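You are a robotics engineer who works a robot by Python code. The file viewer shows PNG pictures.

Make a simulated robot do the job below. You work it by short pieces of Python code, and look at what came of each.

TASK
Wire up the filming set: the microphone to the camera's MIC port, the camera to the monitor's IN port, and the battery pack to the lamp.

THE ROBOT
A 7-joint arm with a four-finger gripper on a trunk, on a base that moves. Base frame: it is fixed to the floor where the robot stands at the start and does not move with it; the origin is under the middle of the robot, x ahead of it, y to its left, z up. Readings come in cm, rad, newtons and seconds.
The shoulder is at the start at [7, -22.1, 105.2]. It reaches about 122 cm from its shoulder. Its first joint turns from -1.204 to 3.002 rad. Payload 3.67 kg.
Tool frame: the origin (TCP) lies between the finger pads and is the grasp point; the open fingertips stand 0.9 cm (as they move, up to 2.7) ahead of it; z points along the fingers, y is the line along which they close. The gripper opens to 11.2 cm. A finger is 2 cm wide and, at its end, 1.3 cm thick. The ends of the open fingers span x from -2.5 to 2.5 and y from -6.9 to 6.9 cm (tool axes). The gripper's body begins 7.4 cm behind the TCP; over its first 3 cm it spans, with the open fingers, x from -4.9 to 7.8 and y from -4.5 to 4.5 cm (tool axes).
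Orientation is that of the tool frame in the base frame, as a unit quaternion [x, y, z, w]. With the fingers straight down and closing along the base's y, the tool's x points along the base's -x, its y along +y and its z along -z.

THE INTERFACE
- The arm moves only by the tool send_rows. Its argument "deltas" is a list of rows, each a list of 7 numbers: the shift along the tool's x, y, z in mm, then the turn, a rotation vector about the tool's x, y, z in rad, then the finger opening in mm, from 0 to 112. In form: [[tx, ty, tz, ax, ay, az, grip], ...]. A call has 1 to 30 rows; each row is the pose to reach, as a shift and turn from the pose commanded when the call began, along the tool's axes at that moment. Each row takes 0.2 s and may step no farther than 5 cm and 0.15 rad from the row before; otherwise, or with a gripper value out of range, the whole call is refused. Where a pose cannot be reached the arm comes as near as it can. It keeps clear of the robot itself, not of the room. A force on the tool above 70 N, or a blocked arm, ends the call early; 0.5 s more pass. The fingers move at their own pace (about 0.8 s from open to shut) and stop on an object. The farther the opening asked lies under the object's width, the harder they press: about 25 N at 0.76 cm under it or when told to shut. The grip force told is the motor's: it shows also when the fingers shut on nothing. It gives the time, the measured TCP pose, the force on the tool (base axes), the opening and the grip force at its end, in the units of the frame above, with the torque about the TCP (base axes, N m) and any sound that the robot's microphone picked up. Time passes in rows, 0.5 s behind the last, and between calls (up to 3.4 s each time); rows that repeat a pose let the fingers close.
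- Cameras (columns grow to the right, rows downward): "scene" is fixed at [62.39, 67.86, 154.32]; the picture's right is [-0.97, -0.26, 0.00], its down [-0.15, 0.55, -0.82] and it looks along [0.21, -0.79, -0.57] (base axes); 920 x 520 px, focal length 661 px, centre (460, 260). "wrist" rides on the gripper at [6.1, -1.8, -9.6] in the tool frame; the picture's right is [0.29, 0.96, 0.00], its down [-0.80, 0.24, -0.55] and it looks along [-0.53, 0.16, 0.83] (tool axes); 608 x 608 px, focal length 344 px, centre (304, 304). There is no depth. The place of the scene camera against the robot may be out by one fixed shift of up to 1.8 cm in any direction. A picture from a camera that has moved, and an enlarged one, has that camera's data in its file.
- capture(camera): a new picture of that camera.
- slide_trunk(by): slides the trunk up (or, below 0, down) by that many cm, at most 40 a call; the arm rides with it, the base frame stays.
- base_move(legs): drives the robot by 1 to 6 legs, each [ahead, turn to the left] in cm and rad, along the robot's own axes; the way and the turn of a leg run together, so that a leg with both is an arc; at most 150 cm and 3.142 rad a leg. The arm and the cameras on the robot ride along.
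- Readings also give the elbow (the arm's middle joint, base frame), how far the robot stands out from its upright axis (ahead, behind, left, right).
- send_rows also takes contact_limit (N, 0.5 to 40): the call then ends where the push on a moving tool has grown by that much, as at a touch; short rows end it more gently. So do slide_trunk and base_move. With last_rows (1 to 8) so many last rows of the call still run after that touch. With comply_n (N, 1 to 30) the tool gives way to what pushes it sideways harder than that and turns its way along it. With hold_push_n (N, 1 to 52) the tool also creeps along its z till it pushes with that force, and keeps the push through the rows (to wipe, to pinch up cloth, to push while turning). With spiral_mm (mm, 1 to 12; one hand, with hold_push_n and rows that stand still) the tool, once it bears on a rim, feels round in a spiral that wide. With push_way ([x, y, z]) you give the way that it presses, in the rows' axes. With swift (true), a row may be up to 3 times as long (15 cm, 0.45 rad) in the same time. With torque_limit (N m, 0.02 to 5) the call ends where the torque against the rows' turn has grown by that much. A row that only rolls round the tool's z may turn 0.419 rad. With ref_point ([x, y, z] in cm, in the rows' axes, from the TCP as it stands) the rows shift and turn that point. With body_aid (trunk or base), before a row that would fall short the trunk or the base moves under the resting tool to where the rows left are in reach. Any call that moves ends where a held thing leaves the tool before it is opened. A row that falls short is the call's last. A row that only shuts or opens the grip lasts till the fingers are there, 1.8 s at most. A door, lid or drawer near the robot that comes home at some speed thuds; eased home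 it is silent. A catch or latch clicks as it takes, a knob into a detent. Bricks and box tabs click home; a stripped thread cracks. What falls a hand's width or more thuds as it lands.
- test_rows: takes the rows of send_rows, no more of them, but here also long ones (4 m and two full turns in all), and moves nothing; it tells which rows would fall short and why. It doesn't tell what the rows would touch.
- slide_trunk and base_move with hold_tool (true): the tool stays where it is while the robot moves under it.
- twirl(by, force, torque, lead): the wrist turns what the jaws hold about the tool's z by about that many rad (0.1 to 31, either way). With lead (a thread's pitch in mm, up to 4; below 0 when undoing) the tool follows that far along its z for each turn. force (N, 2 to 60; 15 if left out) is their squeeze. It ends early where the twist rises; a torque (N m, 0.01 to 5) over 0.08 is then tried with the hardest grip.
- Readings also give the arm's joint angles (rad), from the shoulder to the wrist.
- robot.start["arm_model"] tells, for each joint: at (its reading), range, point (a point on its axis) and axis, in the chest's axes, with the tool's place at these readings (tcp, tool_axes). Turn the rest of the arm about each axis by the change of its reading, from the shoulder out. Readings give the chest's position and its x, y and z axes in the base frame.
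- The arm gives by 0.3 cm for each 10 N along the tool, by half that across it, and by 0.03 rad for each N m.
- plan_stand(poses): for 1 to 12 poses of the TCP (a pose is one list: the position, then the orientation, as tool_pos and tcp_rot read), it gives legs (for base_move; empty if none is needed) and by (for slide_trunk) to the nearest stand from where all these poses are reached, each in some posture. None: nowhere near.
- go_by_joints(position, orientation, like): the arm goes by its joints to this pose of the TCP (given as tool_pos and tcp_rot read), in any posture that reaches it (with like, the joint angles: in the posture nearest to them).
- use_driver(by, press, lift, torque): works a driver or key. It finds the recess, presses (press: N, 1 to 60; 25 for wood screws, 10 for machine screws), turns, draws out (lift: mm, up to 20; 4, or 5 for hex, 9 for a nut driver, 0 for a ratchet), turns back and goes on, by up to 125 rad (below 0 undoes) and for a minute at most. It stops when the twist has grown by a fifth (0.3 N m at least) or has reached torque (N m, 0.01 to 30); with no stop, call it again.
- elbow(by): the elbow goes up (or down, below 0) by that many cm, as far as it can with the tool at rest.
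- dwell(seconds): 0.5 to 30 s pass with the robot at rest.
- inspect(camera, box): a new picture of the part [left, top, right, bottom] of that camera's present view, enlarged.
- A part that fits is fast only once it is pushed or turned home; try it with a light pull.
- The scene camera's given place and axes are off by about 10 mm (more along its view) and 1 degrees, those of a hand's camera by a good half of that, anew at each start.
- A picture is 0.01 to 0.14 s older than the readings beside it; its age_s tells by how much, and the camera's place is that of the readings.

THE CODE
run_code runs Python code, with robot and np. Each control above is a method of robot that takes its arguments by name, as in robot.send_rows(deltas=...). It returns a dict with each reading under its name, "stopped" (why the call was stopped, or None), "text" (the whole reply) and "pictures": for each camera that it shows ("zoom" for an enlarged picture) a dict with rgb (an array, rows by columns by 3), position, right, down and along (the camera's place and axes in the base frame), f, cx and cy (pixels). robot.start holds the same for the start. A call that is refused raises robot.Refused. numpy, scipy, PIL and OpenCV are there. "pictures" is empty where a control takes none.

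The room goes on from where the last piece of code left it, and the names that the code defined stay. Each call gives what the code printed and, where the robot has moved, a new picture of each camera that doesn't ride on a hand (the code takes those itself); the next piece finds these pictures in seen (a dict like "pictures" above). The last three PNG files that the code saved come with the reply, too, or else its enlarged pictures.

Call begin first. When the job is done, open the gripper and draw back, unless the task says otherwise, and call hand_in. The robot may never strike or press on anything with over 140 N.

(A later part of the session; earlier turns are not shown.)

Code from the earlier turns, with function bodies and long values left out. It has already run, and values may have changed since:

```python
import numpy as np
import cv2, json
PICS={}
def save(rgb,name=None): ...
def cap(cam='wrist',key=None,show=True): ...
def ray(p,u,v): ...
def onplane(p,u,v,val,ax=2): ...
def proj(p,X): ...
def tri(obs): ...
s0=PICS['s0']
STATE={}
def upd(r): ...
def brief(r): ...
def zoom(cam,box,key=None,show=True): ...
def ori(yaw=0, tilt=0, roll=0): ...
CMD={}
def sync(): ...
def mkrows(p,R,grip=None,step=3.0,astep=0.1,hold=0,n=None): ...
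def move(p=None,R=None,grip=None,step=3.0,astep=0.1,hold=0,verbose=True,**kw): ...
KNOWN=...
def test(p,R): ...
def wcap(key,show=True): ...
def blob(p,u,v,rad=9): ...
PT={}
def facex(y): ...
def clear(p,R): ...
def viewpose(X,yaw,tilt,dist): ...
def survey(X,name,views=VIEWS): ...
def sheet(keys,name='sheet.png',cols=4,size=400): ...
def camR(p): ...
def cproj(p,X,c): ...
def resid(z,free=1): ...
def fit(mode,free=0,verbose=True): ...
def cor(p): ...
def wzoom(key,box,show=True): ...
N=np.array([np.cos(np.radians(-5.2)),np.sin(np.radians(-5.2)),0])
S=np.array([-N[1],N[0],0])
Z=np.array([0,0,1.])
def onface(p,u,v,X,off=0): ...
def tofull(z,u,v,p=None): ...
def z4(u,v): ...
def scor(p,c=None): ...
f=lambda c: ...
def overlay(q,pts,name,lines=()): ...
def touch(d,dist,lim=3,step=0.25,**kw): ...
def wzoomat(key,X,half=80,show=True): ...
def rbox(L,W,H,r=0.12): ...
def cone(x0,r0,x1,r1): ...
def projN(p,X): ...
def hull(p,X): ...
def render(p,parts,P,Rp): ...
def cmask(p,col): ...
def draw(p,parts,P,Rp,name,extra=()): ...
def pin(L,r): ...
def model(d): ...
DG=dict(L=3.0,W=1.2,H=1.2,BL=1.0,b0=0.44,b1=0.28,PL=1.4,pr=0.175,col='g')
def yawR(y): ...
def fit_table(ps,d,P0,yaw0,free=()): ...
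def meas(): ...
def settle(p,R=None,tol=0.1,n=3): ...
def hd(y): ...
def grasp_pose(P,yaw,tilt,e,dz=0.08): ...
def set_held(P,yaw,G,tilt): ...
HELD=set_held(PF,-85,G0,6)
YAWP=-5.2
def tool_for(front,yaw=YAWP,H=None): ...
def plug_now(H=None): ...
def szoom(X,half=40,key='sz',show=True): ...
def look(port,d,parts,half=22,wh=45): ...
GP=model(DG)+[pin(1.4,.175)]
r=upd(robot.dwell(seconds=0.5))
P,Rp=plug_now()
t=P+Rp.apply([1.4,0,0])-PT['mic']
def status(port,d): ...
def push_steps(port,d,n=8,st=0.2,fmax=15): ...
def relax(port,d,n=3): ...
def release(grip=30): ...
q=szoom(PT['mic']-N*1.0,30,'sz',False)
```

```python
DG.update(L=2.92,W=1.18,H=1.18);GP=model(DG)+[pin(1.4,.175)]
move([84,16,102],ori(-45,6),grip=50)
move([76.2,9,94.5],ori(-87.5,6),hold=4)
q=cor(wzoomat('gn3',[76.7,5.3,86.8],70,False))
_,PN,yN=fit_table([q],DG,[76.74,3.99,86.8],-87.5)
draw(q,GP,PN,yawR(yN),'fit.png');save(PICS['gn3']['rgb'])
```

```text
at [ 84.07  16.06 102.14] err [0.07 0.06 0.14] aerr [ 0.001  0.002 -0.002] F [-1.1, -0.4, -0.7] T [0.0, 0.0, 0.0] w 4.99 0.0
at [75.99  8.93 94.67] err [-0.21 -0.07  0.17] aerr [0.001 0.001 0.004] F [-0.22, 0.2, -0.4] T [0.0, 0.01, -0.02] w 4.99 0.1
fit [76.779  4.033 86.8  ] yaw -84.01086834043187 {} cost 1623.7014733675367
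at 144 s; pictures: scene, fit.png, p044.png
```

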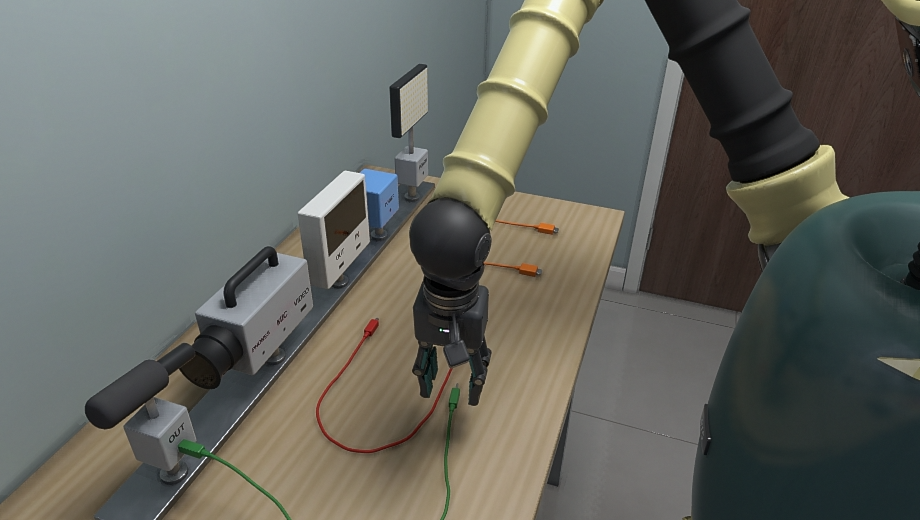

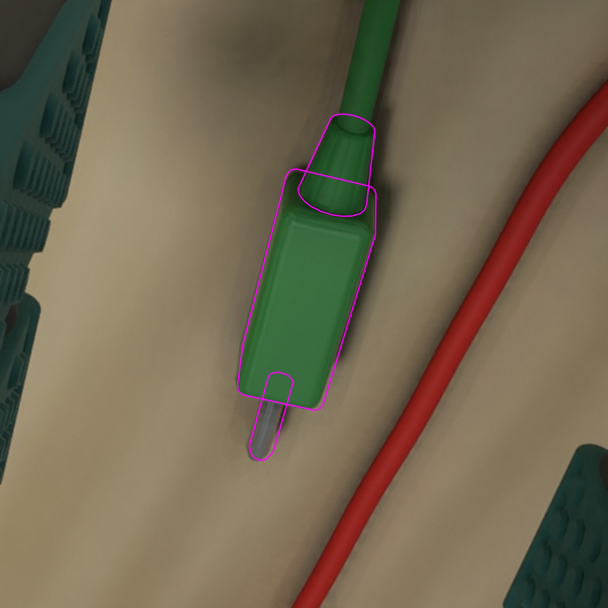

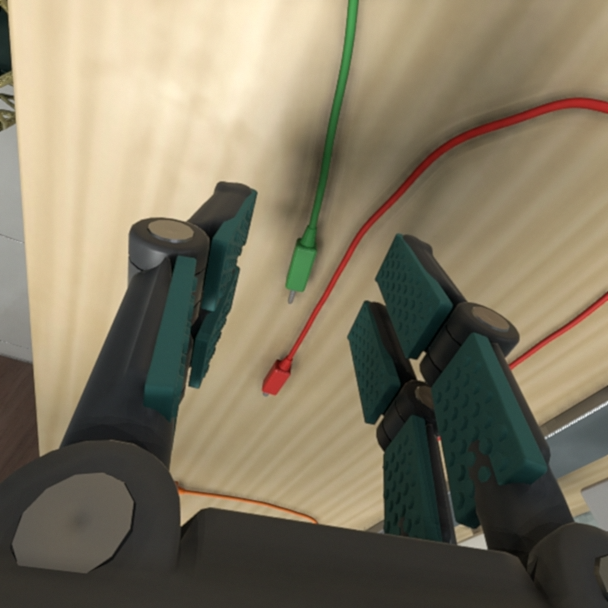

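```python
def descend(P,yaw,tilt,e,opening,side=0):
    pg,Rg=grasp_pose(P,yaw,tilt,e);pg=pg+hd(yaw+90)*side
    move(pg+[0,0,2.0],Rg,grip=opening,hold=3,step=1.5);settle(pg+[0,0,2.0],Rg,tol=0.12)
    r=touch([0,0,-1],2.4,2.5,0.1)
    print('rel to plan',meas()-pg)
    return pg,Rg
def close_lift(P,yaw,tilt,w,up=2.5):
    global HELD
    move(CMD['p']+[0,0,0.03],grip=w+4,hold=1,verbose=False)
    r=move(grip=0,hold=4)
    G=(meas(),STATE['R']);HELD=set_held(P,yaw,G,tilt)
    move(CMD['p']+[0,0,up],step=0.7,hold=3)
PN=np.array([76.76,4.03,86.78])
pg,Rg=descend(PN,-85,5,0.9,20,-0.1)
wzoomat('gn4',PN,110);
```

```text
at [76.36  7.39 91.07] err [ 0.014 -0.222  0.146] aerr [ 0.002 -0.002 -0.002] F [-0.11, -0.07, -0.17] T [0.03, 0.03, -0.01] w 2.0 0.0
settled [76.27  7.48 91.1 ] err [ 0.011 -0.058  0.095] aerr [ 0.002 -0.002 -0.002]
touch: stopped in row 22: the force on the tool changed by as much as was asked; the commanded pose now lies on the row's line, as far along as the tool got | [76.34  7.57 88.8 ] F [0.4, 0.9, 0.8] T [0.02, 0.01, -0.02] w 2.0
rel to plan [-0.075  0.008 -0.048]
at 151 s; pictures: scene, gn4z.png
```

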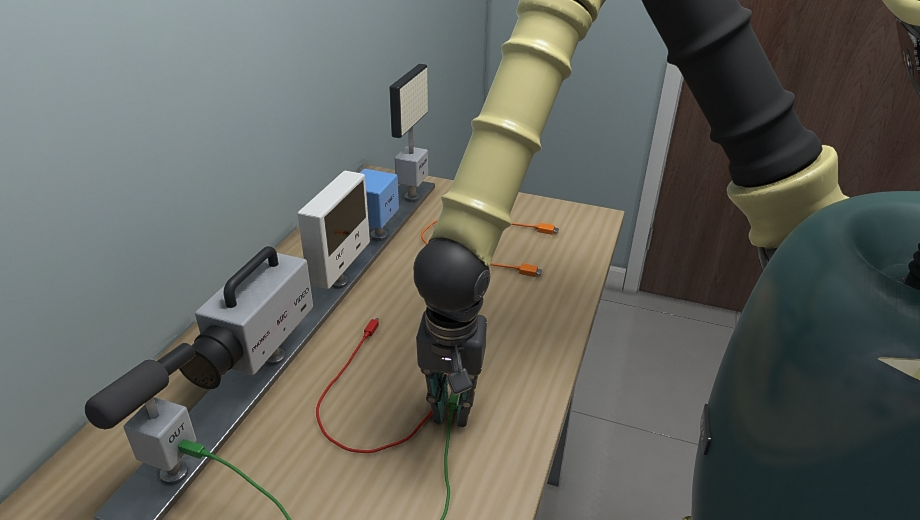

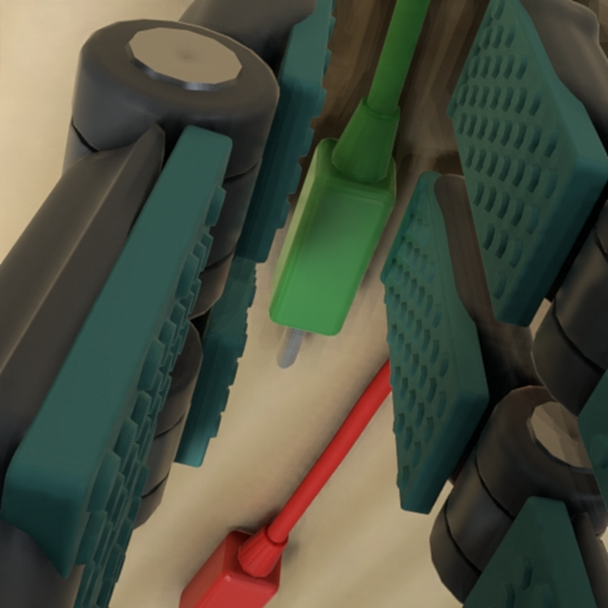

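```python
close_lift(PN,-85,5,12)
move([78,8,97],step=1.5)
p,R=tool_for(PT['MIC']-N*(1.4+3));print(p,test(p,R))
move(p-N*6+Z*1.5,R,step=1.5,astep=0.08)
move(p,R,step=1.5,hold=3);settle(p,R)
w=cor(wzoomat('i2',PT['MIC']-N*2,80,False));draw(w,GP,*plug_now(),'ov.png',[PT['MIC']])
move(CMD['p']+N*2.4,step=0.5,hold=2,contact_limit=4);settle(p+N*2.4)
q,w=look('MIC',DG,GP,28)
```

```text
at [76.3   7.67 88.95] err [-0.04  0.1   0.12] aerr [ 0.005 -0.001  0.001] F [0.09, 0.08, -0.03] T [0.0, -0.03, -0.02] w 1.2 24.3
plug front in tool [-3.465  0.     2.459]
at [76.15  7.77 91.3 ] err [-0.19  0.2  -0.03] aerr [ 0.005 -0.001  0.001] F [0.03, -0.16, 0.26] T [0.0, -0.02, 0.02] w 1.2 24.8
at [77.92  7.98 97.06] err [-0.08 -0.02  0.06] aerr [ 0.005 -0.001  0.003] F [-0.5, 0.6, -0.1] T [0.0, 0.0, 0.04] w 1.2 24.8
[93.483  6.205 95.812] every row is in reach
at [87.44  6.82 97.32] err [-0.068  0.072  0.008] aerr [-0.    -0.001 -0.001] F [-0.5, 0.4, 0.0] T [-0.03, 0.04, -0.01] w 1.2 24.8
at [93.34  6.37 95.94] err [-0.143  0.165  0.128] aerr [ 0.     0.001 -0.001] F [0.0, 0.17, -0.33] T [0.01, -0.04, 0.02] w 1.2 24.7
settled [93.41  6.44 95.92] err [-0.088  0.123  0.054] aerr [ 0.     0.001 -0.001]
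at [95.8   6.08 95.98] err [-0.059  0.205  0.154] aerr [ 0.     0.002 -0.003] F [0.49, 0.04, 0.05] T [0.02, 0.01, 0.01] w 1.2 24.9
settled [95.87  6.05 95.72] err [ 0.052  0.041 -0.066] aerr [ 0.     0.002 -0.003]
model tip rel port (N,S,Z) -0.5540111343240947 0.03844002466348886 -0.07154273944475165
at 168 s; pictures: scene, ov.png, look_scene.png, look_wrist.png
```

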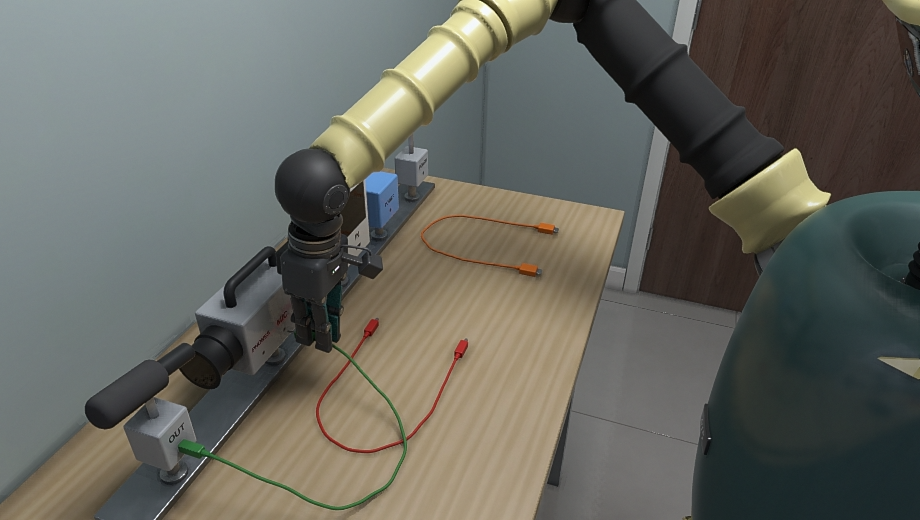

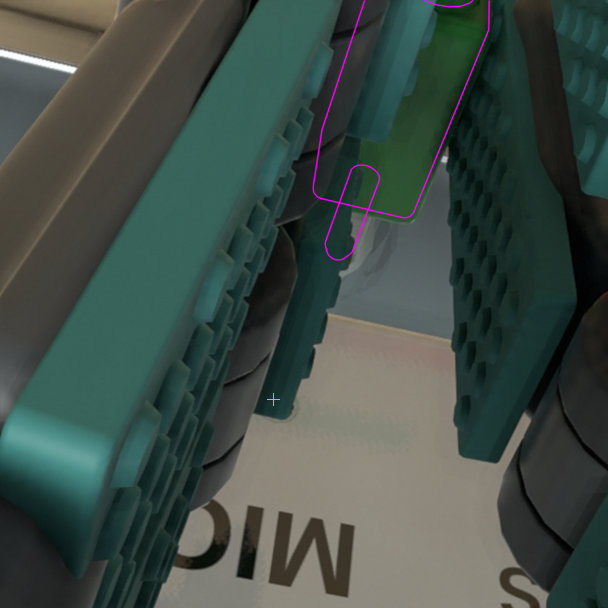

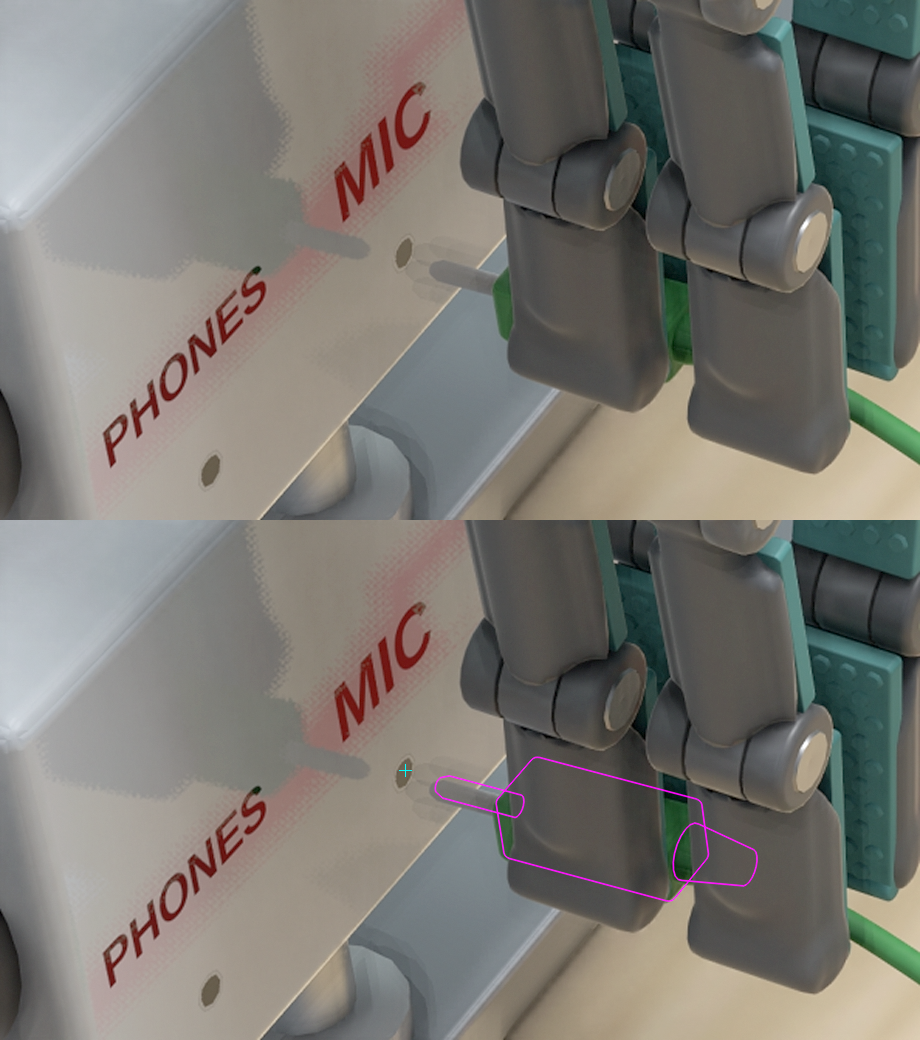

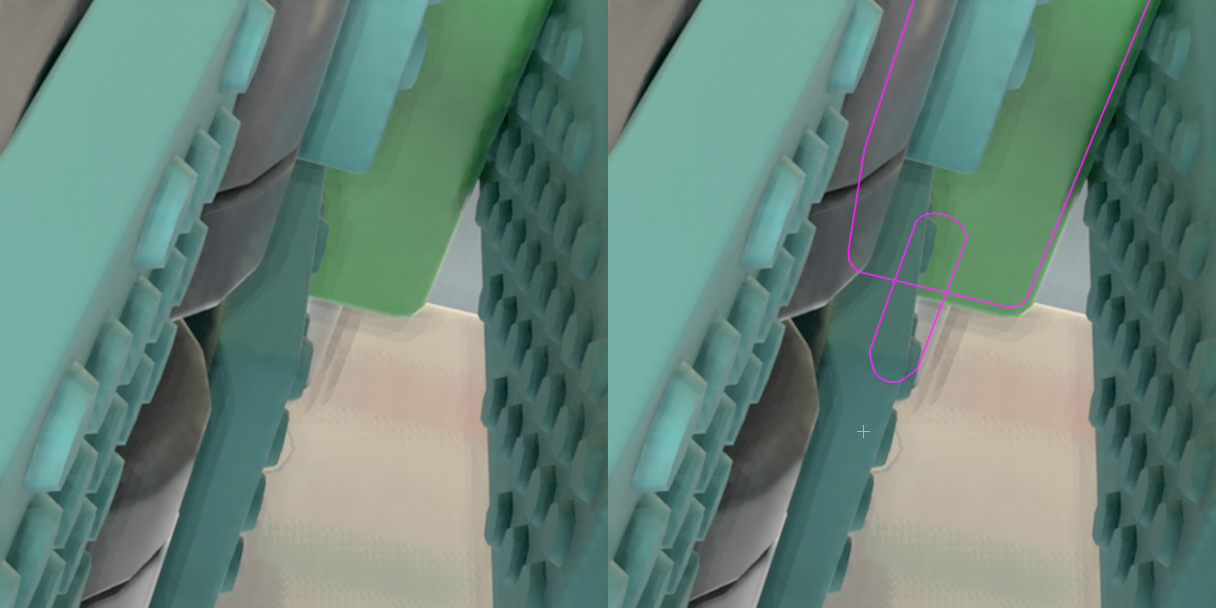

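```python
move(CMD['p']-S*0.09+Z*0.09,hold=3)
r=touch(N,1.5,4,0.08)
r=upd(robot.dwell(seconds=0.5));dep,F=status('MIC',DG)
q=szoom(PT['MIC']-N*1.0,24,'sz')
if dep>0.25:
    push_steps('MIC',DG,10,0.2,15)
    q=szoom(PT['MIC']-N*1.0,24,'sz')
```

```text
at [96.05  5.98 95.8 ] err [ 0.18   0.176 -0.001] aerr [ 0.     0.002 -0.003] F [0.0, -0.11, -0.46] T [0.03, -0.01, -0.04] w 1.2 25.3
touch: stopped in row 14: the force on the tool changed by as much as was asked; the commanded pose now lies on the row's line, as far along as the tool got | [96.74  5.68 95.7 ] F [-0.8, 1.4, 0.2] T [0.01, 0.02, 0.05] w 1.2
depth 0.37 S -0.14 Z -0.03 | F n -1.5 s 1.0 z 0.3 | T [0.06, 0.03, 0.04] w 1.2 {}
depth 0.52 S -0.05 Z -0.04 | F n -2.8 s -0.3 z -1.0 | T [0.02, 0.11, -0.03] w 1.2 {}
depth 0.75 S -0.06 Z 0.00 | F n -4.0 s 1.8 z -1.9 | T [0.1, 0.18, 0.1] w 1.2 {}
depth 0.78 S -0.10 Z 0.05 | F n -5.9 s 3.0 z -2.0 | T [0.06, 0.25, 0.08] w 1.2 {}
depth 0.95 S -0.15 Z 0.01 | F n -9.6 s 1.9 z -0.1 | T [0.06, 0.22, 0.06] w 1.2 {}
depth 0.96 S -0.13 Z -0.01 | F n -11.5 s 0.1 z -0.1 | T [0.04, 0.28, -0.01] w 1.2 {}
depth 1.29 S -0.10 Z 0.01 | F n -8.8 s 0.6 z -1.8 | T [0.02, 0.28, 0.01] w 1.2 {'heard': 'snap'}
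depth 1.39 S -0.09 Z 0.02 | F n -10.9 s 0.4 z 0.5 | T [0.03, 0.19, -0.01] w 1.2 {}
depth 1.41 S -0.04 Z 0.07 | F n -20.4 s -0.9 z 0.7 | T [-0.01, 0.35, -0.06] w 1.2 {}
at 181 s; pictures: scene, p049.png, p050.png
```

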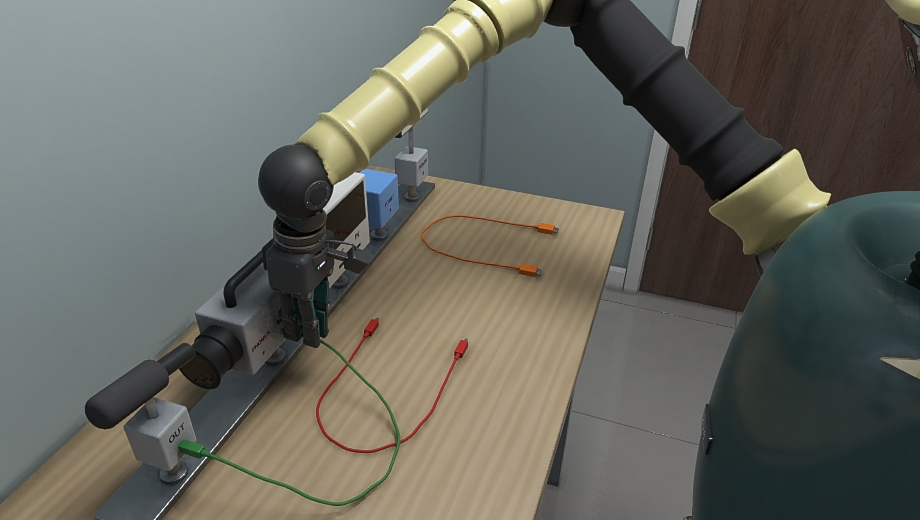

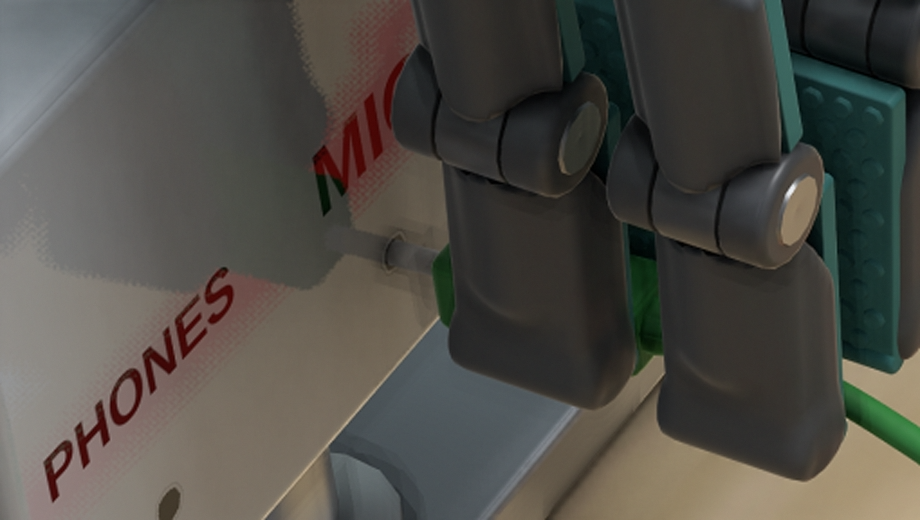

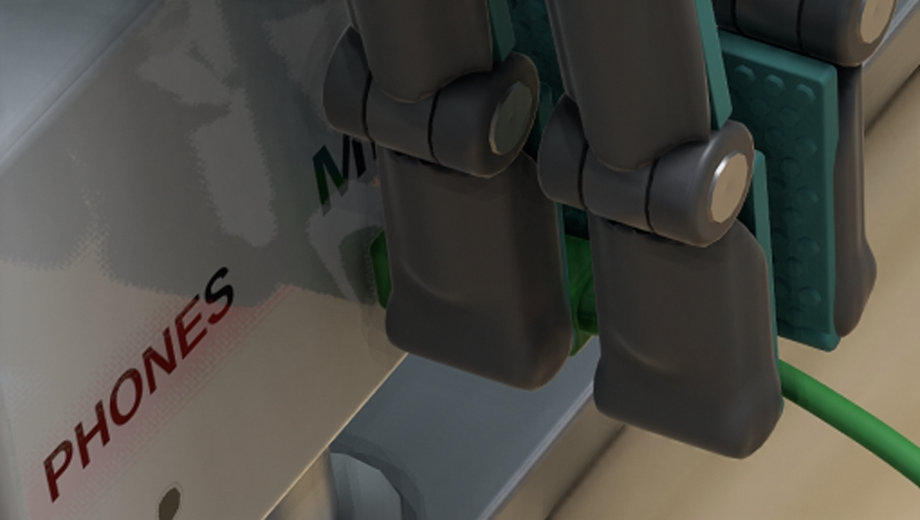

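```python
relax('MIC',DG,2);release()
move(CMD['p']-N*3+Z*2,grip=70,hold=3)
w=cor(wzoomat('wz',PT['MIC']-N*1.5,60))
RF=np.array([93.2,-5.6,86.8])
p,R=viewpose(RF,-10,10,19);print(p,clear(p,R))
move(p+[0,0,4],R,grip=90);move(p,R,hold=4);wzoomat('rf1',RF,70)
move([90,-3,97],ori(-50,6),grip=50)
move([92.5,-1.5,94.8],ori(-95,6),hold=4);wzoomat('rf2',RF,70);
```

```text
depth 1.34 S -0.04 Z -0.03 | F n -5.5 s 0.2 z -1.0 | T [0.0, 0.15, -0.02] w 1.2 {}
depth 1.33 S -0.04 Z -0.04 | F n -1.1 s -1.3 z -2.2 | T [0.01, 0.16, -0.05] w 1.2 {}
at [97.89  5.69 95.88] err [0.202 0.116 0.186] aerr [-0.004  0.002 -0.003] F [-0.25, -0.45, -0.61] T [0.02, -0.02, -0.02] w 2.99 0.2
at [ 93.24   6.29 101.27] err [0.034 0.308 0.076] aerr [-0.004  0.002 -0.003] F [-0.13, -0.08, -0.3] T [-0.02, 0.01, -0.01] w 2.99 0.0
at [ 90.18   6.35 103.3 ] err [-0.039  0.096  0.106] aerr [-0.002  0.002 -0.003] F [-0.48, -0.14, 0.15] T [0.01, -0.03, 0.03] w 6.99 0.1
[88.061 -5.92  92.254] (np.float64(7.894609978687598), np.float64(4.83471831405808))
at [88.12 -5.71 96.39] err [0.059 0.21  0.136] aerr [ 0.003 -0.001 -0.002] F [0.1, -0.5, 0.0] T [-0.02, 0.03, -0.01] w 9.0 0.1
at [88.26 -5.77 92.39] err [0.199 0.15  0.136] aerr [ 0.001 -0.001 -0.002] F [-0.42, 0.11, -0.46] T [-0.02, -0.02, -0.01] w 9.0 0.0
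at [90.1  -2.96 97.13] err [0.1  0.04 0.13] aerr [-0.005 -0.001 -0.005] F [-0.5, -0.1, 0.7] T [-0.02, -0.04, 0.0] w 5.0 0.0
at [92.6  -1.48 94.97] err [0.1  0.02 0.17] aerr [ 0.003 -0.002  0.001] F [0.05, 0.04, -0.06] T [0.02, 0.03, -0.01] w 5.0 0.1
at 196 s; pictures: scene, wzz.png, rf1z.png, rf2z.png
```

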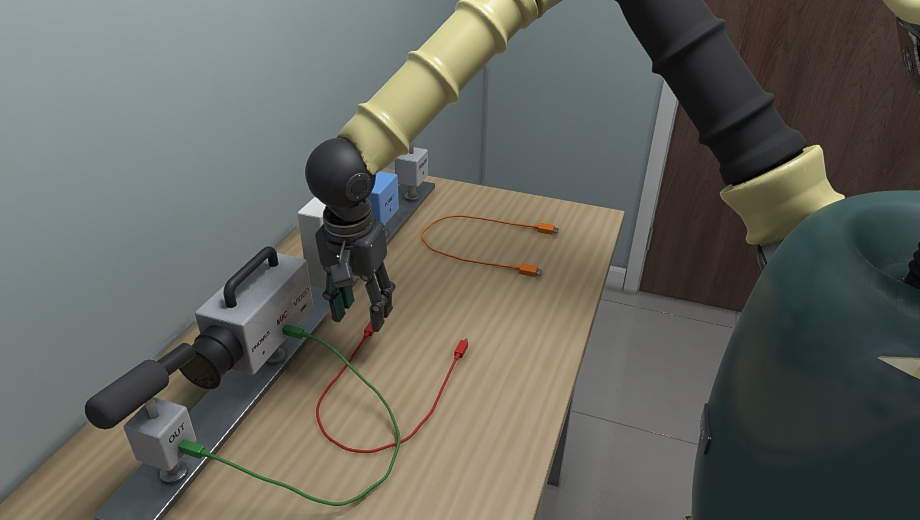

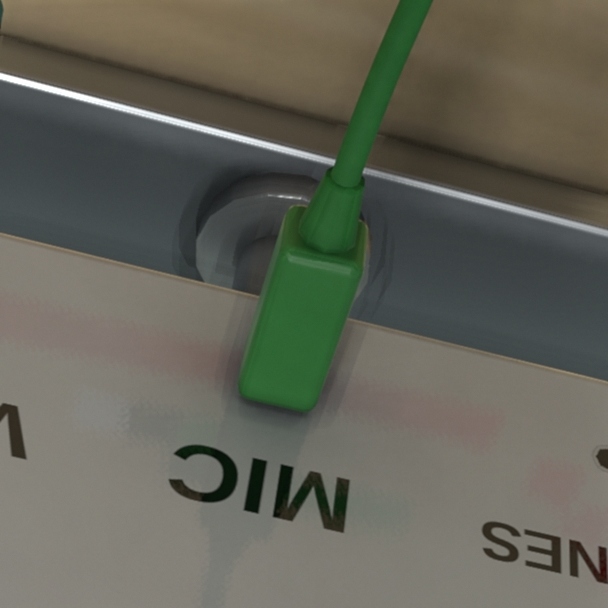

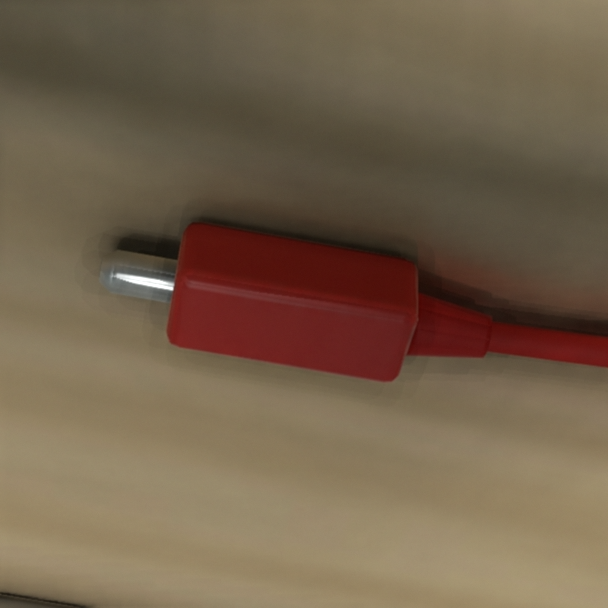

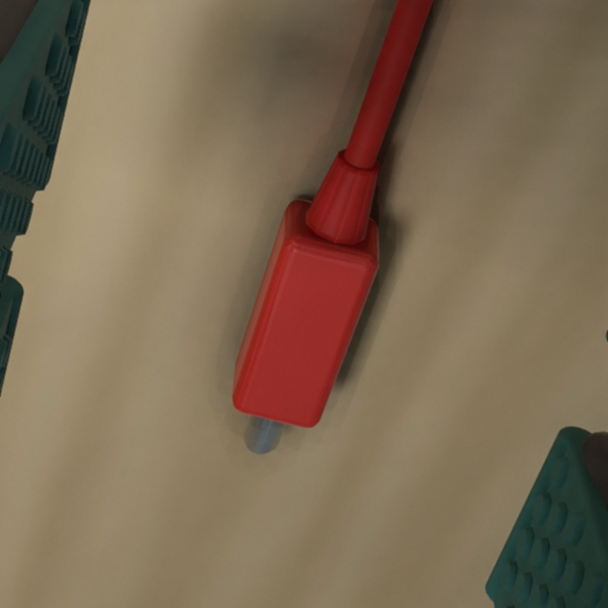

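```python
a,b=cor('rf1z'),cor('rf2z')
print(tri([(a,99,275),(b,261,452)]),tri([(a,489,337),(b,363,155)]))
DR=dict(L=3.0,W=1.25,H=1.25,BL=1.0,b0=0.42,b1=0.27,PL=1.0,pr=0.275,col='r')
dd,PRF,yRF=fit_table([a,b],DR,[93.15,-7.0,86.8],-95,free=('z','L','W','H'))
DR.update({k:dd[k] for k in 'LWH'});RP=model(DR)+[pin(DR['PL'],DR['pr'])]
ims=[draw(q,RP,PRF,yawR(yRF),None) for q in(a,b)]
move([85,-1.5,97],hold=0)
move([77.5,-0.5,94.8],ori(-90,6),hold=4)
q=cor(wzoomat('rn1',[78,-4.6,86.8],70,False))
m=cv2.erode(cmask(q,'r').astype(np.uint8),np.ones((45,45),np.uint8));vv,uu=np.nonzero(m);c=onplane(q,uu.mean(),vv.mean(),86.9);print(c)
_,PRN,yRN=fit_table([q],DR,[c[0],c[1]-1.5,PRF[2]],-92)
ims.append(draw(q,RP,PRN,yawR(yRN),None));save(np.hstack(ims),'fit.png')
```

```text
(array([93.082, -8.19 , 86.834]), [array([-0.,  0.]), array([-0., -0.])]) (array([93.414, -3.219, 86.742]), [array([-0.2,  0.2]), array([-0.1, -0.2])])
fit [93.127 -7.234 86.74 ] yaw -93.77023215227976 {'L': np.float64(2.992), 'W': np.float64(1.177), 'H': np.float64(1.165)} cost 1161.1270452288181
at [85.14 -1.37 97.31] err [0.14 0.13 0.31] aerr [ 0.005 -0.007  0.004] F [0.2, -0.4, 0.2] T [0.02, 0.0, 0.04] w 5.0 0.0
at [77.39 -0.31 94.95] err [-0.11  0.19  0.15] aerr [-0.001 -0.004  0.   ] F [-0.38, 0.06, -0.09] T [-0.01, 0.03, -0.02] w 5.0 0.1
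[78.184 -4.336 86.9  ]
fit [78.033 -6.14  86.74 ] yaw -95.43596415052102 {} cost 583.4123715668304
at 198 s; pictures: scene, fit.png
```

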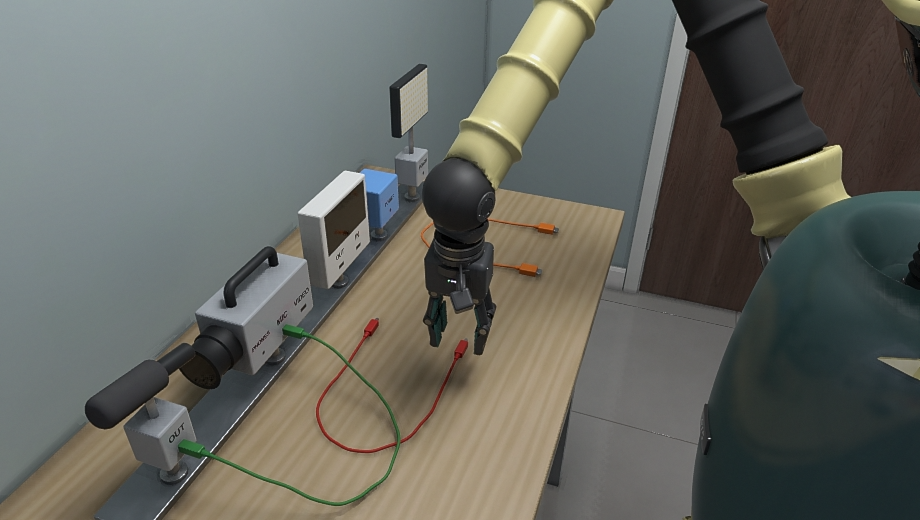

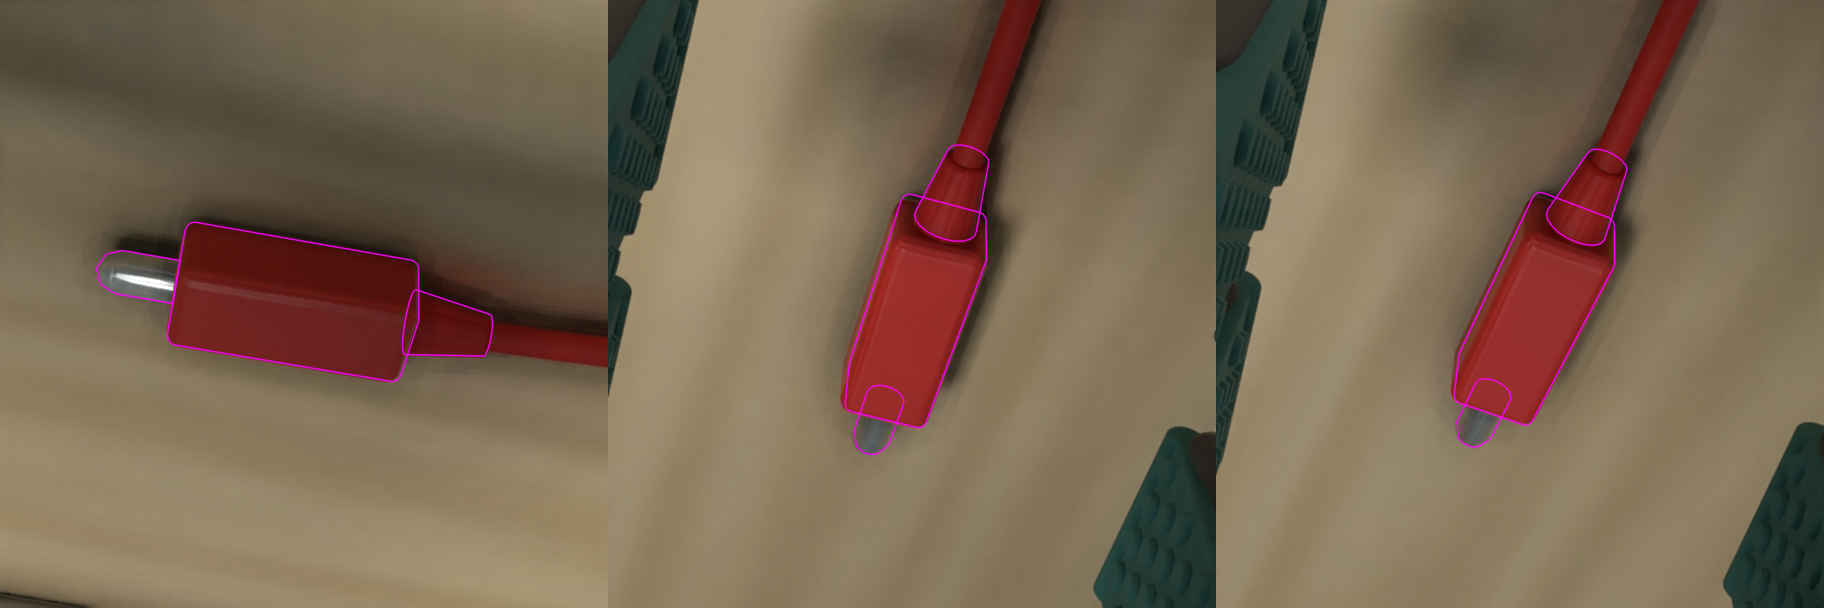

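```python
DR.update(L=3.0,W=1.2,H=1.2,PL=0.97);RP=model(DR)+[pin(DR['PL'],DR['pr'])]
sc=scor(s0)
print([onplane(sc,*uv,86.2) for uv in[(624,211),(580,362),(535,520),(440,177)]])
print([onplane(sc,*uv,86.7) for uv in[(558,231),(536,228),(543,272),(518,268),(422,235),(460,216)]])
def setdown(front,yaw,opening=24):
    p,R=tool_for([front[0],front[1],86.78],yaw)
    move(p+Z*1.5,R,step=1.5,hold=1)
    r=touch([0,0,-1],2.0,2.5,0.1)
    move(CMD['p']+Z*0.05,grip=opening,hold=3)
    move(CMD['p']+Z*6,step=1.5,hold=1)
pg,Rg=descend(PRN,-95.4,3,0.7,26)
close_lift(PRN,-95.4,3,12,2.0)
if STATE['r']['width']>1.0:
    setdown([67.5,-11],-100)
```

```text
[array([ 56.083, -55.743,  86.2  ]), array([60.359, -7.3  , 86.2  ]), array([62.754, 21.138, 86.2  ]), array([ 97.012, -59.522,  86.2  ])]
[array([ 68.328, -43.112,  86.7  ]), array([ 72.673, -43.011,  86.7  ]), array([ 69.139, -28.433,  86.7  ]), array([ 73.673, -28.423,  86.7  ]), array([ 93.508, -34.242,  86.7  ]), array([ 88.24 , -43.281,  86.7  ])]
at [78.3  -2.55 90.83] err [-0.046  0.28  -0.02 ] aerr [ 0.003  0.002 -0.002] F [-0.23, -0.44, -0.5] T [0.02, -0.01, -0.01] w 2.59 0.0
settled [78.45 -2.87 90.82] err [-0.006 -0.072  0.061] aerr [-0.004  0.001  0.001]
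touch: stopped in row 23: the force on the tool changed by as much as was asked; the commanded pose now lies on the row's line, as far along as the tool got | [78.39 -2.94 88.85] F [0.4, -0.6, 1.5] T [0.02, 0.02, -0.02] w 2.59
rel to plan [ 0.119 -0.077 -0.049]
at [78.59 -2.99 89.01] err [ 0.2  -0.05  0.13] aerr [ 0.001  0.002 -0.001] F [0.02, -0.16, 0.11] T [-0.03, -0.03, 0.03] w 1.31 24.4
plug front in tool [-3.063  0.     2.341]
at [78.54 -3.02 90.91] err [ 0.15 -0.08  0.03] aerr [ 0.001  0.002 -0.001] F [0.21, 0.22, 0.12] T [0.03, -0.03, 0.01] w 1.31 25.0
at [68.24 -7.66 90.6 ] err [0.188 0.207 0.143] aerr [ 0.001  0.001 -0.004] F [0.1, 0.1, -0.2] T [-0.01, 0.01, -0.01] w 1.31 25.2
touch: None | [68.33 -7.75 89.04] F [0.0, -0.2, 0.3] T [0.0, -0.03, -0.01] w 1.31
at [68.33 -7.83 89.14] err [0.278 0.037 0.633] aerr [-0.001  0.01  -0.004] F [0.09, -0.19, 0.23] T [-0.03, -0.06, 0.02] w 2.4 0.2
at [68.34 -7.71 95.06] err [0.288 0.157 0.553] aerr [-0.001  0.01  -0.001] F [-0.7, 0.2, -0.3] T [-0.03, 0.01, 0.04] w 2.4 0.2
at 218 s; pictures: scene
```

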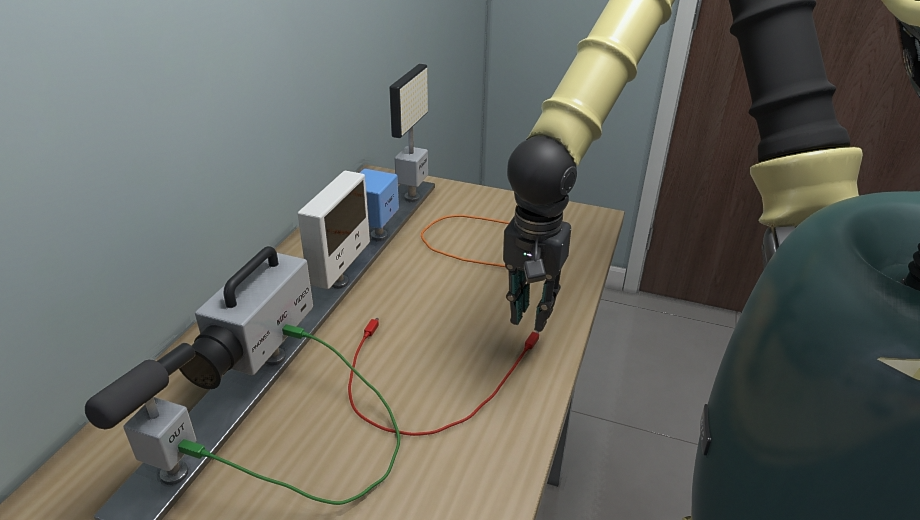

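```python
print(STATE['r']['joint angles'],STATE['r']['trunk travel left (down, up)'])
sync()
def touch(d,dist,lim=3,step=0.25,**kw):
    d=np.array(d,float)/np.linalg.norm(d)
    n=min(30,int(np.ceil(dist/step)))
    rows=mkrows(CMD['p']+d*dist,CMD['R'],n=n)
    r=upd(robot.send_rows(deltas=rows,contact_limit=lim,**kw))
    tgt=CMD['p']+d*dist
    if r['stopped'] or np.linalg.norm(tgt-STATE['p'])>0.4:
        CMD['p']=CMD['p']+d*((STATE['p']-CMD['p'])@d)
        if not r['stopped']:print(r['text'])
    else: CMD['p']=tgt
    print('touch:',r['stopped'],'|',STATE['p'],'F',r['wrist_force'],'T',r['torque'],'w',r['width'],{k:r[k] for k in r if k not in KNOWN})
    return r
def find_plug(key,d,guess,yaw0,z=86.76,half=70):
    q=cor(wzoomat(key,guess,half,False))
    k=int(q['f']/np.linalg.norm(np.array(guess)-q['position'])*0.75)|1
    m=cv2.erode(cmask(q,d['col']).astype(np.uint8),np.ones((k,k),np.uint8))
    n,lab,st,ce=cv2.connectedComponentsWithStats(m);i=1+np.argmin(np.linalg.norm(ce[1:]-proj(q,guess),axis=1))
    c=onplane(q,*ce[i],z+0.1)-hd(yaw0)*(-d['L']/2-0.2)
    _,P,yw=fit_table([q],d,[c[0],c[1],z],yaw0)
    draw(q,model(d)+[pin(d['PL'],d['pr'])],P,yawR(yw),'fit.png')
    return P,yw
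move([92.3,-1.5,94.8],ori(-94,4),grip=50,hold=4)
PRF,yRF=find_plug('rf3',DR,[93.2,-5.7,86.8],-94)
```

```text
[2.812, 0.559, 0.518, 2.478, -0.915, -0.915, 2.857] [-50.0, 34.0]
at [92.69 -1.63 94.73] err [ 0.39 -0.13 -0.07] aerr [0.005 0.    0.002] F [0.42, -0.02, 0.03] T [-0.03, -0.03, -0.04] w 5.01 0.0
fit [93.098 -7.251 86.76 ] yaw -93.37907338917088 {} cost 765.1501986104928
at 220 s; pictures: scene, fit.png
```

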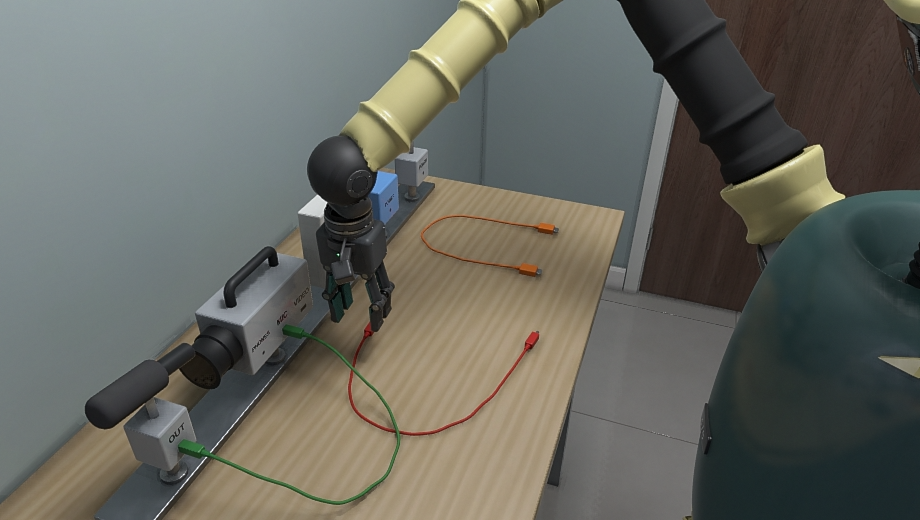

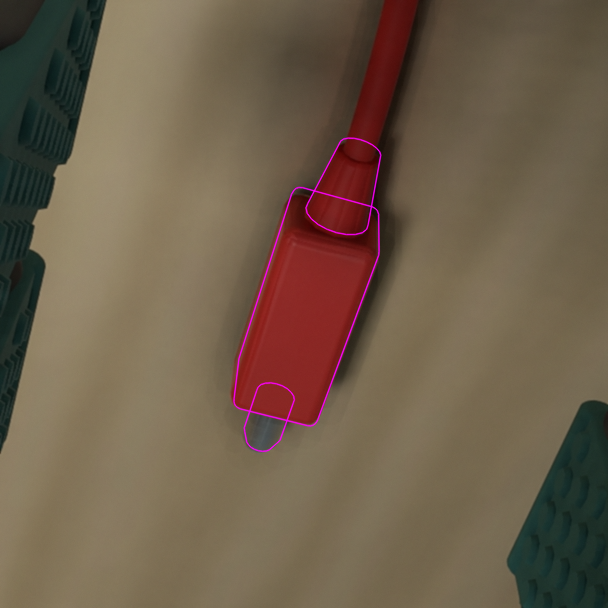

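```python
def settle(p,R=None,tol=0.1,n=3):
    p=np.array(p,float)
    for i in range(n):
        e=p-meas()
        if np.abs(e).max()<tol:break
        Rn=CMD['R']
        if R is not None and i==0 and ((R*STATE['R'].inv()).magnitude()>0.006): Rn=(R*STATE['R'].inv())*CMD['R']
        move(CMD['p']+e*0.8,Rn,hold=2,verbose=False)
    m=meas();CMD['p']=m.copy()
    if R is not None and (R*STATE['R'].inv()).magnitude()<0.008: CMD['R']=R
    print('settled',STATE['p'],'err',m-p,'aerr',(STATE['R']*(R or CMD['R']).inv()).as_rotvec())
pg,Rg=descend(PRF,-93.5,3,0.7,26)
close_lift(PRF,-93.5,3,13,1.5)
if STATE['r']['width']>1.0:
    move([85,-5,90.5],ori(-100,3),step=1.5)
    setdown([73.5,-10],-100)
```

```text
at [93.4  -3.94 90.96] err [ 0.099 -0.008  0.11 ] aerr [-0.003 -0.003  0.003] F [-0.01, 0.18, -0.26] T [0.0, -0.01, 0.02] w 2.58 0.1
settled [93.32 -3.89 90.9 ] err [0.039 0.014 0.054] aerr [-0.003 -0.003  0.003]
touch: stopped in row 21: the force on the tool changed by as much as was asked; the commanded pose now lies on the row's line, as far along as the tool got | [93.57 -3.94 88.83] F [0.2, 0.4, 1.4] T [0.05, 0.02, 0.01] w 2.58 {'stopped in row 21': "the force on the tool changed by as much as was asked; the commanded pose now lies on the row's line, as far along as the tool got"}
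rel to plan [0.199 0.014 0.014]
at [93.51 -3.86 88.94] err [0.17  0.058 0.08 ] aerr [-0.003 -0.003  0.003] F [0.24, 0.12, 0.09] T [-0.02, 0.03, 0.0] w 1.33 24.8
plug front in tool [-3.259  0.     2.357]
at [93.37 -3.94 90.47] err [ 0.03  -0.022  0.11 ] aerr [-0.    -0.006  0.003] F [-0.06, 0.06, -0.22] T [0.0, -0.01, 0.02] w 1.33 24.8
at [85.18 -5.04 90.39] err [ 0.18 -0.04 -0.11] aerr [ 0.002 -0.003  0.006] F [0.5, 0.6, -0.1] T [-0.03, 0.0, -0.02] w 1.33 25.2
at [74.11 -6.84 90.44] err [ 0.023 -0.167 -0.023] aerr [ 0.002 -0.003  0.006] F [0.5, -0.4, -0.4] T [0.03, 0.03, -0.01] w 1.33 24.7
touch: stopped in row 18: the force on the tool changed by as much as was asked; the commanded pose now lies on the row's line, as far along as the tool got | [74.14 -6.48 88.98] F [0.0, 0.2, 0.6] T [-0.06, 0.02, -0.02] w 1.33 {'stopped in row 18': "the force on the tool changed by as much as was asked; the commanded pose now lies on the row's line, as far along as the tool got"}
at [74.14 -6.46 89.03] err [0.053 0.213 0.   ] aerr [ 0.001 -0.004  0.006] F [0.71, 0.38, -0.21] T [-0.02, -0.01, 0.0] w 2.39 0.1
at [73.99 -6.69 95.  ] err [-0.097 -0.017 -0.03 ] aerr [ 0.001 -0.004  0.006] F [-0.6, 0.2, -0.7] T [0.01, -0.02, -0.01] w 2.39 0.0
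at 242 s; pictures: scene
```

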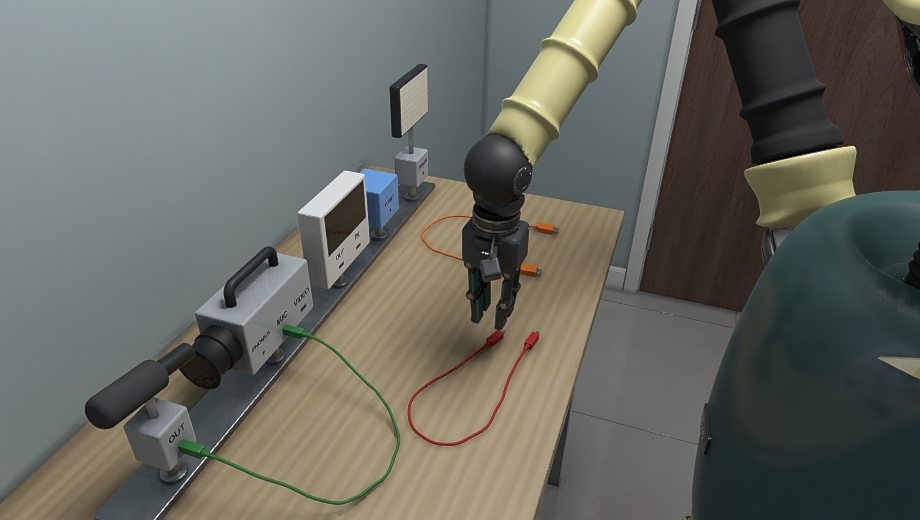

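```python
KNOWN|=set(f'stopped in row {i}' for i in range(1,31))
OA=np.array([71.5,-28.4,86.7]);OB_=np.array([70.7,-43.05,86.7])
p,R=viewpose(OA,-90,15,19);print(p,test(p,R))
move(p+[0,0,4],R,grip=100);move(p,R,hold=4);wzoomat('oa1',OA,70)
p,R=viewpose(OA+[-1.5,0,0],-10,25,21);print(p,clear(p,R),test(p,R))
print(STATE['r']['joint angles'])
```

```text
[ 70.293 -22.938  91.697] every row is in reach
at [ 70.55 -22.94  95.76] err [ 0.257 -0.002  0.063] aerr [ 0.004 -0.    -0.   ] F [0.4, 0.7, -0.9] T [0.0, -0.04, 0.0] w 9.95 0.0
at [ 70.33 -23.08  91.47] err [ 0.037 -0.142 -0.227] aerr [ 0.001 -0.    -0.003] F [0.25, 0.22, -0.36] T [0.01, 0.01, 0.04] w 9.95 0.1
[ 61.942 -28.532  91.732] (np.float64(32.72151930706363), np.float64(3.768705485998325)) would fall short: row 1, 2, 3, 4, 5 (row 1: joint 4 at its end (1 is at the shoulder); short by 1.1 cm and 0.14 rad; the last pose is in reach with the trunk moved by -25.0 cm; with body_aid the robot looks for a place from which the rows are in reach)
[2.876, 0.648, 0.204, 2.475, -1.223, -1.025, 2.604]
at 245 s; pictures: scene, oa1z.png
```

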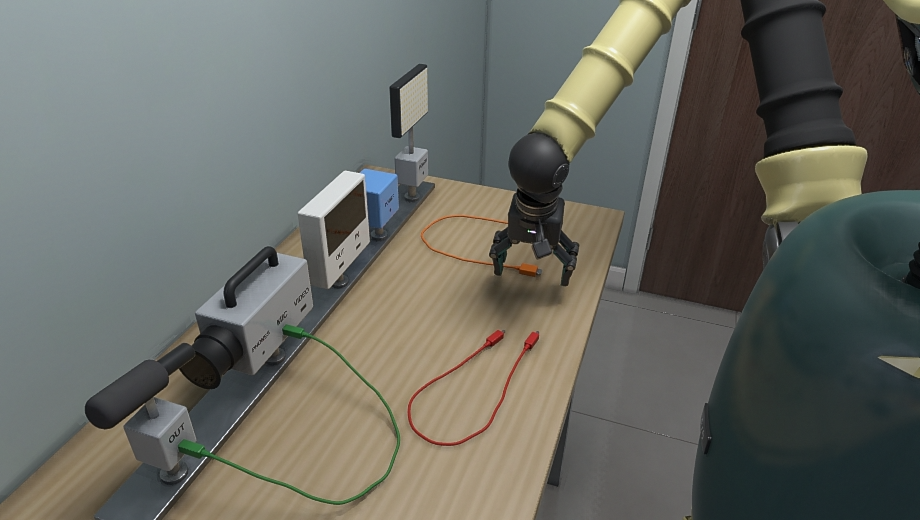

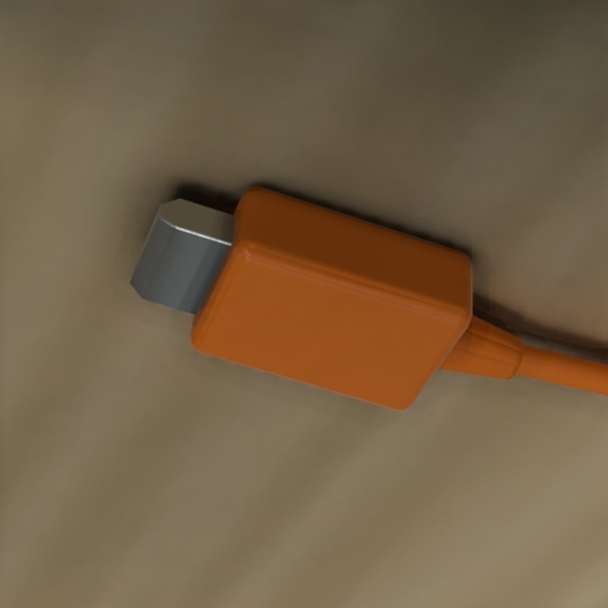

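```python
move([80,-28,100],ori(-60,5),grip=60)
move([80,-28,100],ori(40,5),astep=0.13);move([80,-28,100],ori(130,5),astep=0.13)
move([75.5,-28.6,95],ori(180,6),hold=4);print(STATE['r']['joint angles'])
wzoomat('oa2',OA,70)
move([74.7,-43.2,95],ori(180,6),hold=4);print(STATE['r']['joint angles'])
wzoomat('ob2',OB_,70)
a,b=cor('oa1z'),cor('oa2z')
DO=dict(L=3.0,W=2.0,H=1.1,BL=1.0,b0=0.42,b1=0.27,PL=1.0,pr=0.275,col='o')
dd,POA,yOA=fit_table([a,b],DO,[70.0,-28.45,86.7],180,free=('z','L','W','H'))
DO.update({k:dd[k] for k in 'LWH'})
ims=[draw(q,model(DO),POA,yawR(yOA),None) for q in(a,b)];save(np.hstack(ims),'fit.png')
```

```text
at [ 79.85 -27.88  99.92] err [-0.15  0.12 -0.08] aerr [ 0.002 -0.004  0.004] F [-0.5, -0.8, 0.3] T [-0.01, -0.05, -0.01] w 5.96 0.1
at [ 79.93 -27.88  99.87] err [-0.07  0.12 -0.13] aerr [-0.002 -0.005  0.   ] F [0.1, 0.2, 0.1] T [0.02, 0.01, -0.02] w 5.96 0.1
at [ 80.06 -27.89  99.83] err [ 0.06  0.11 -0.17] aerr [ 0.003 -0.005 -0.002] F [-0.7, 0.8, 0.1] T [0.02, 0.01, 0.01] w 5.96 0.0
at [ 75.48 -28.6   94.96] err [-0.02  0.   -0.04] aerr [-0.002 -0.003 -0.002] F [-0.54, -0.06, -0.25] T [0.02, -0.02, 0.0] w 5.96 0.1
[2.464, 1.302, 0.855, 2.243, -1.234, -1.632, -2.279]
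at [ 74.84 -43.21  95.11] err [ 0.14 -0.01  0.11] aerr [-0.002 -0.003 -0.004] F [-0.09, -0.27, -0.55] T [-0.01, 0.01, -0.01] w 5.96 0.1
[2.559, 1.553, 0.838, 2.108, -1.372, -1.868, -2.56]
fit [ 70.277 -28.169  86.637] yaw 176.33826162562565 {'L': np.float64(2.933), 'W': np.float64(1.999), 'H': np.float64(1.19)} cost 5034.182277489862
at 258 s; pictures: scene, oa2z.png, ob2z.png, fit.png
```

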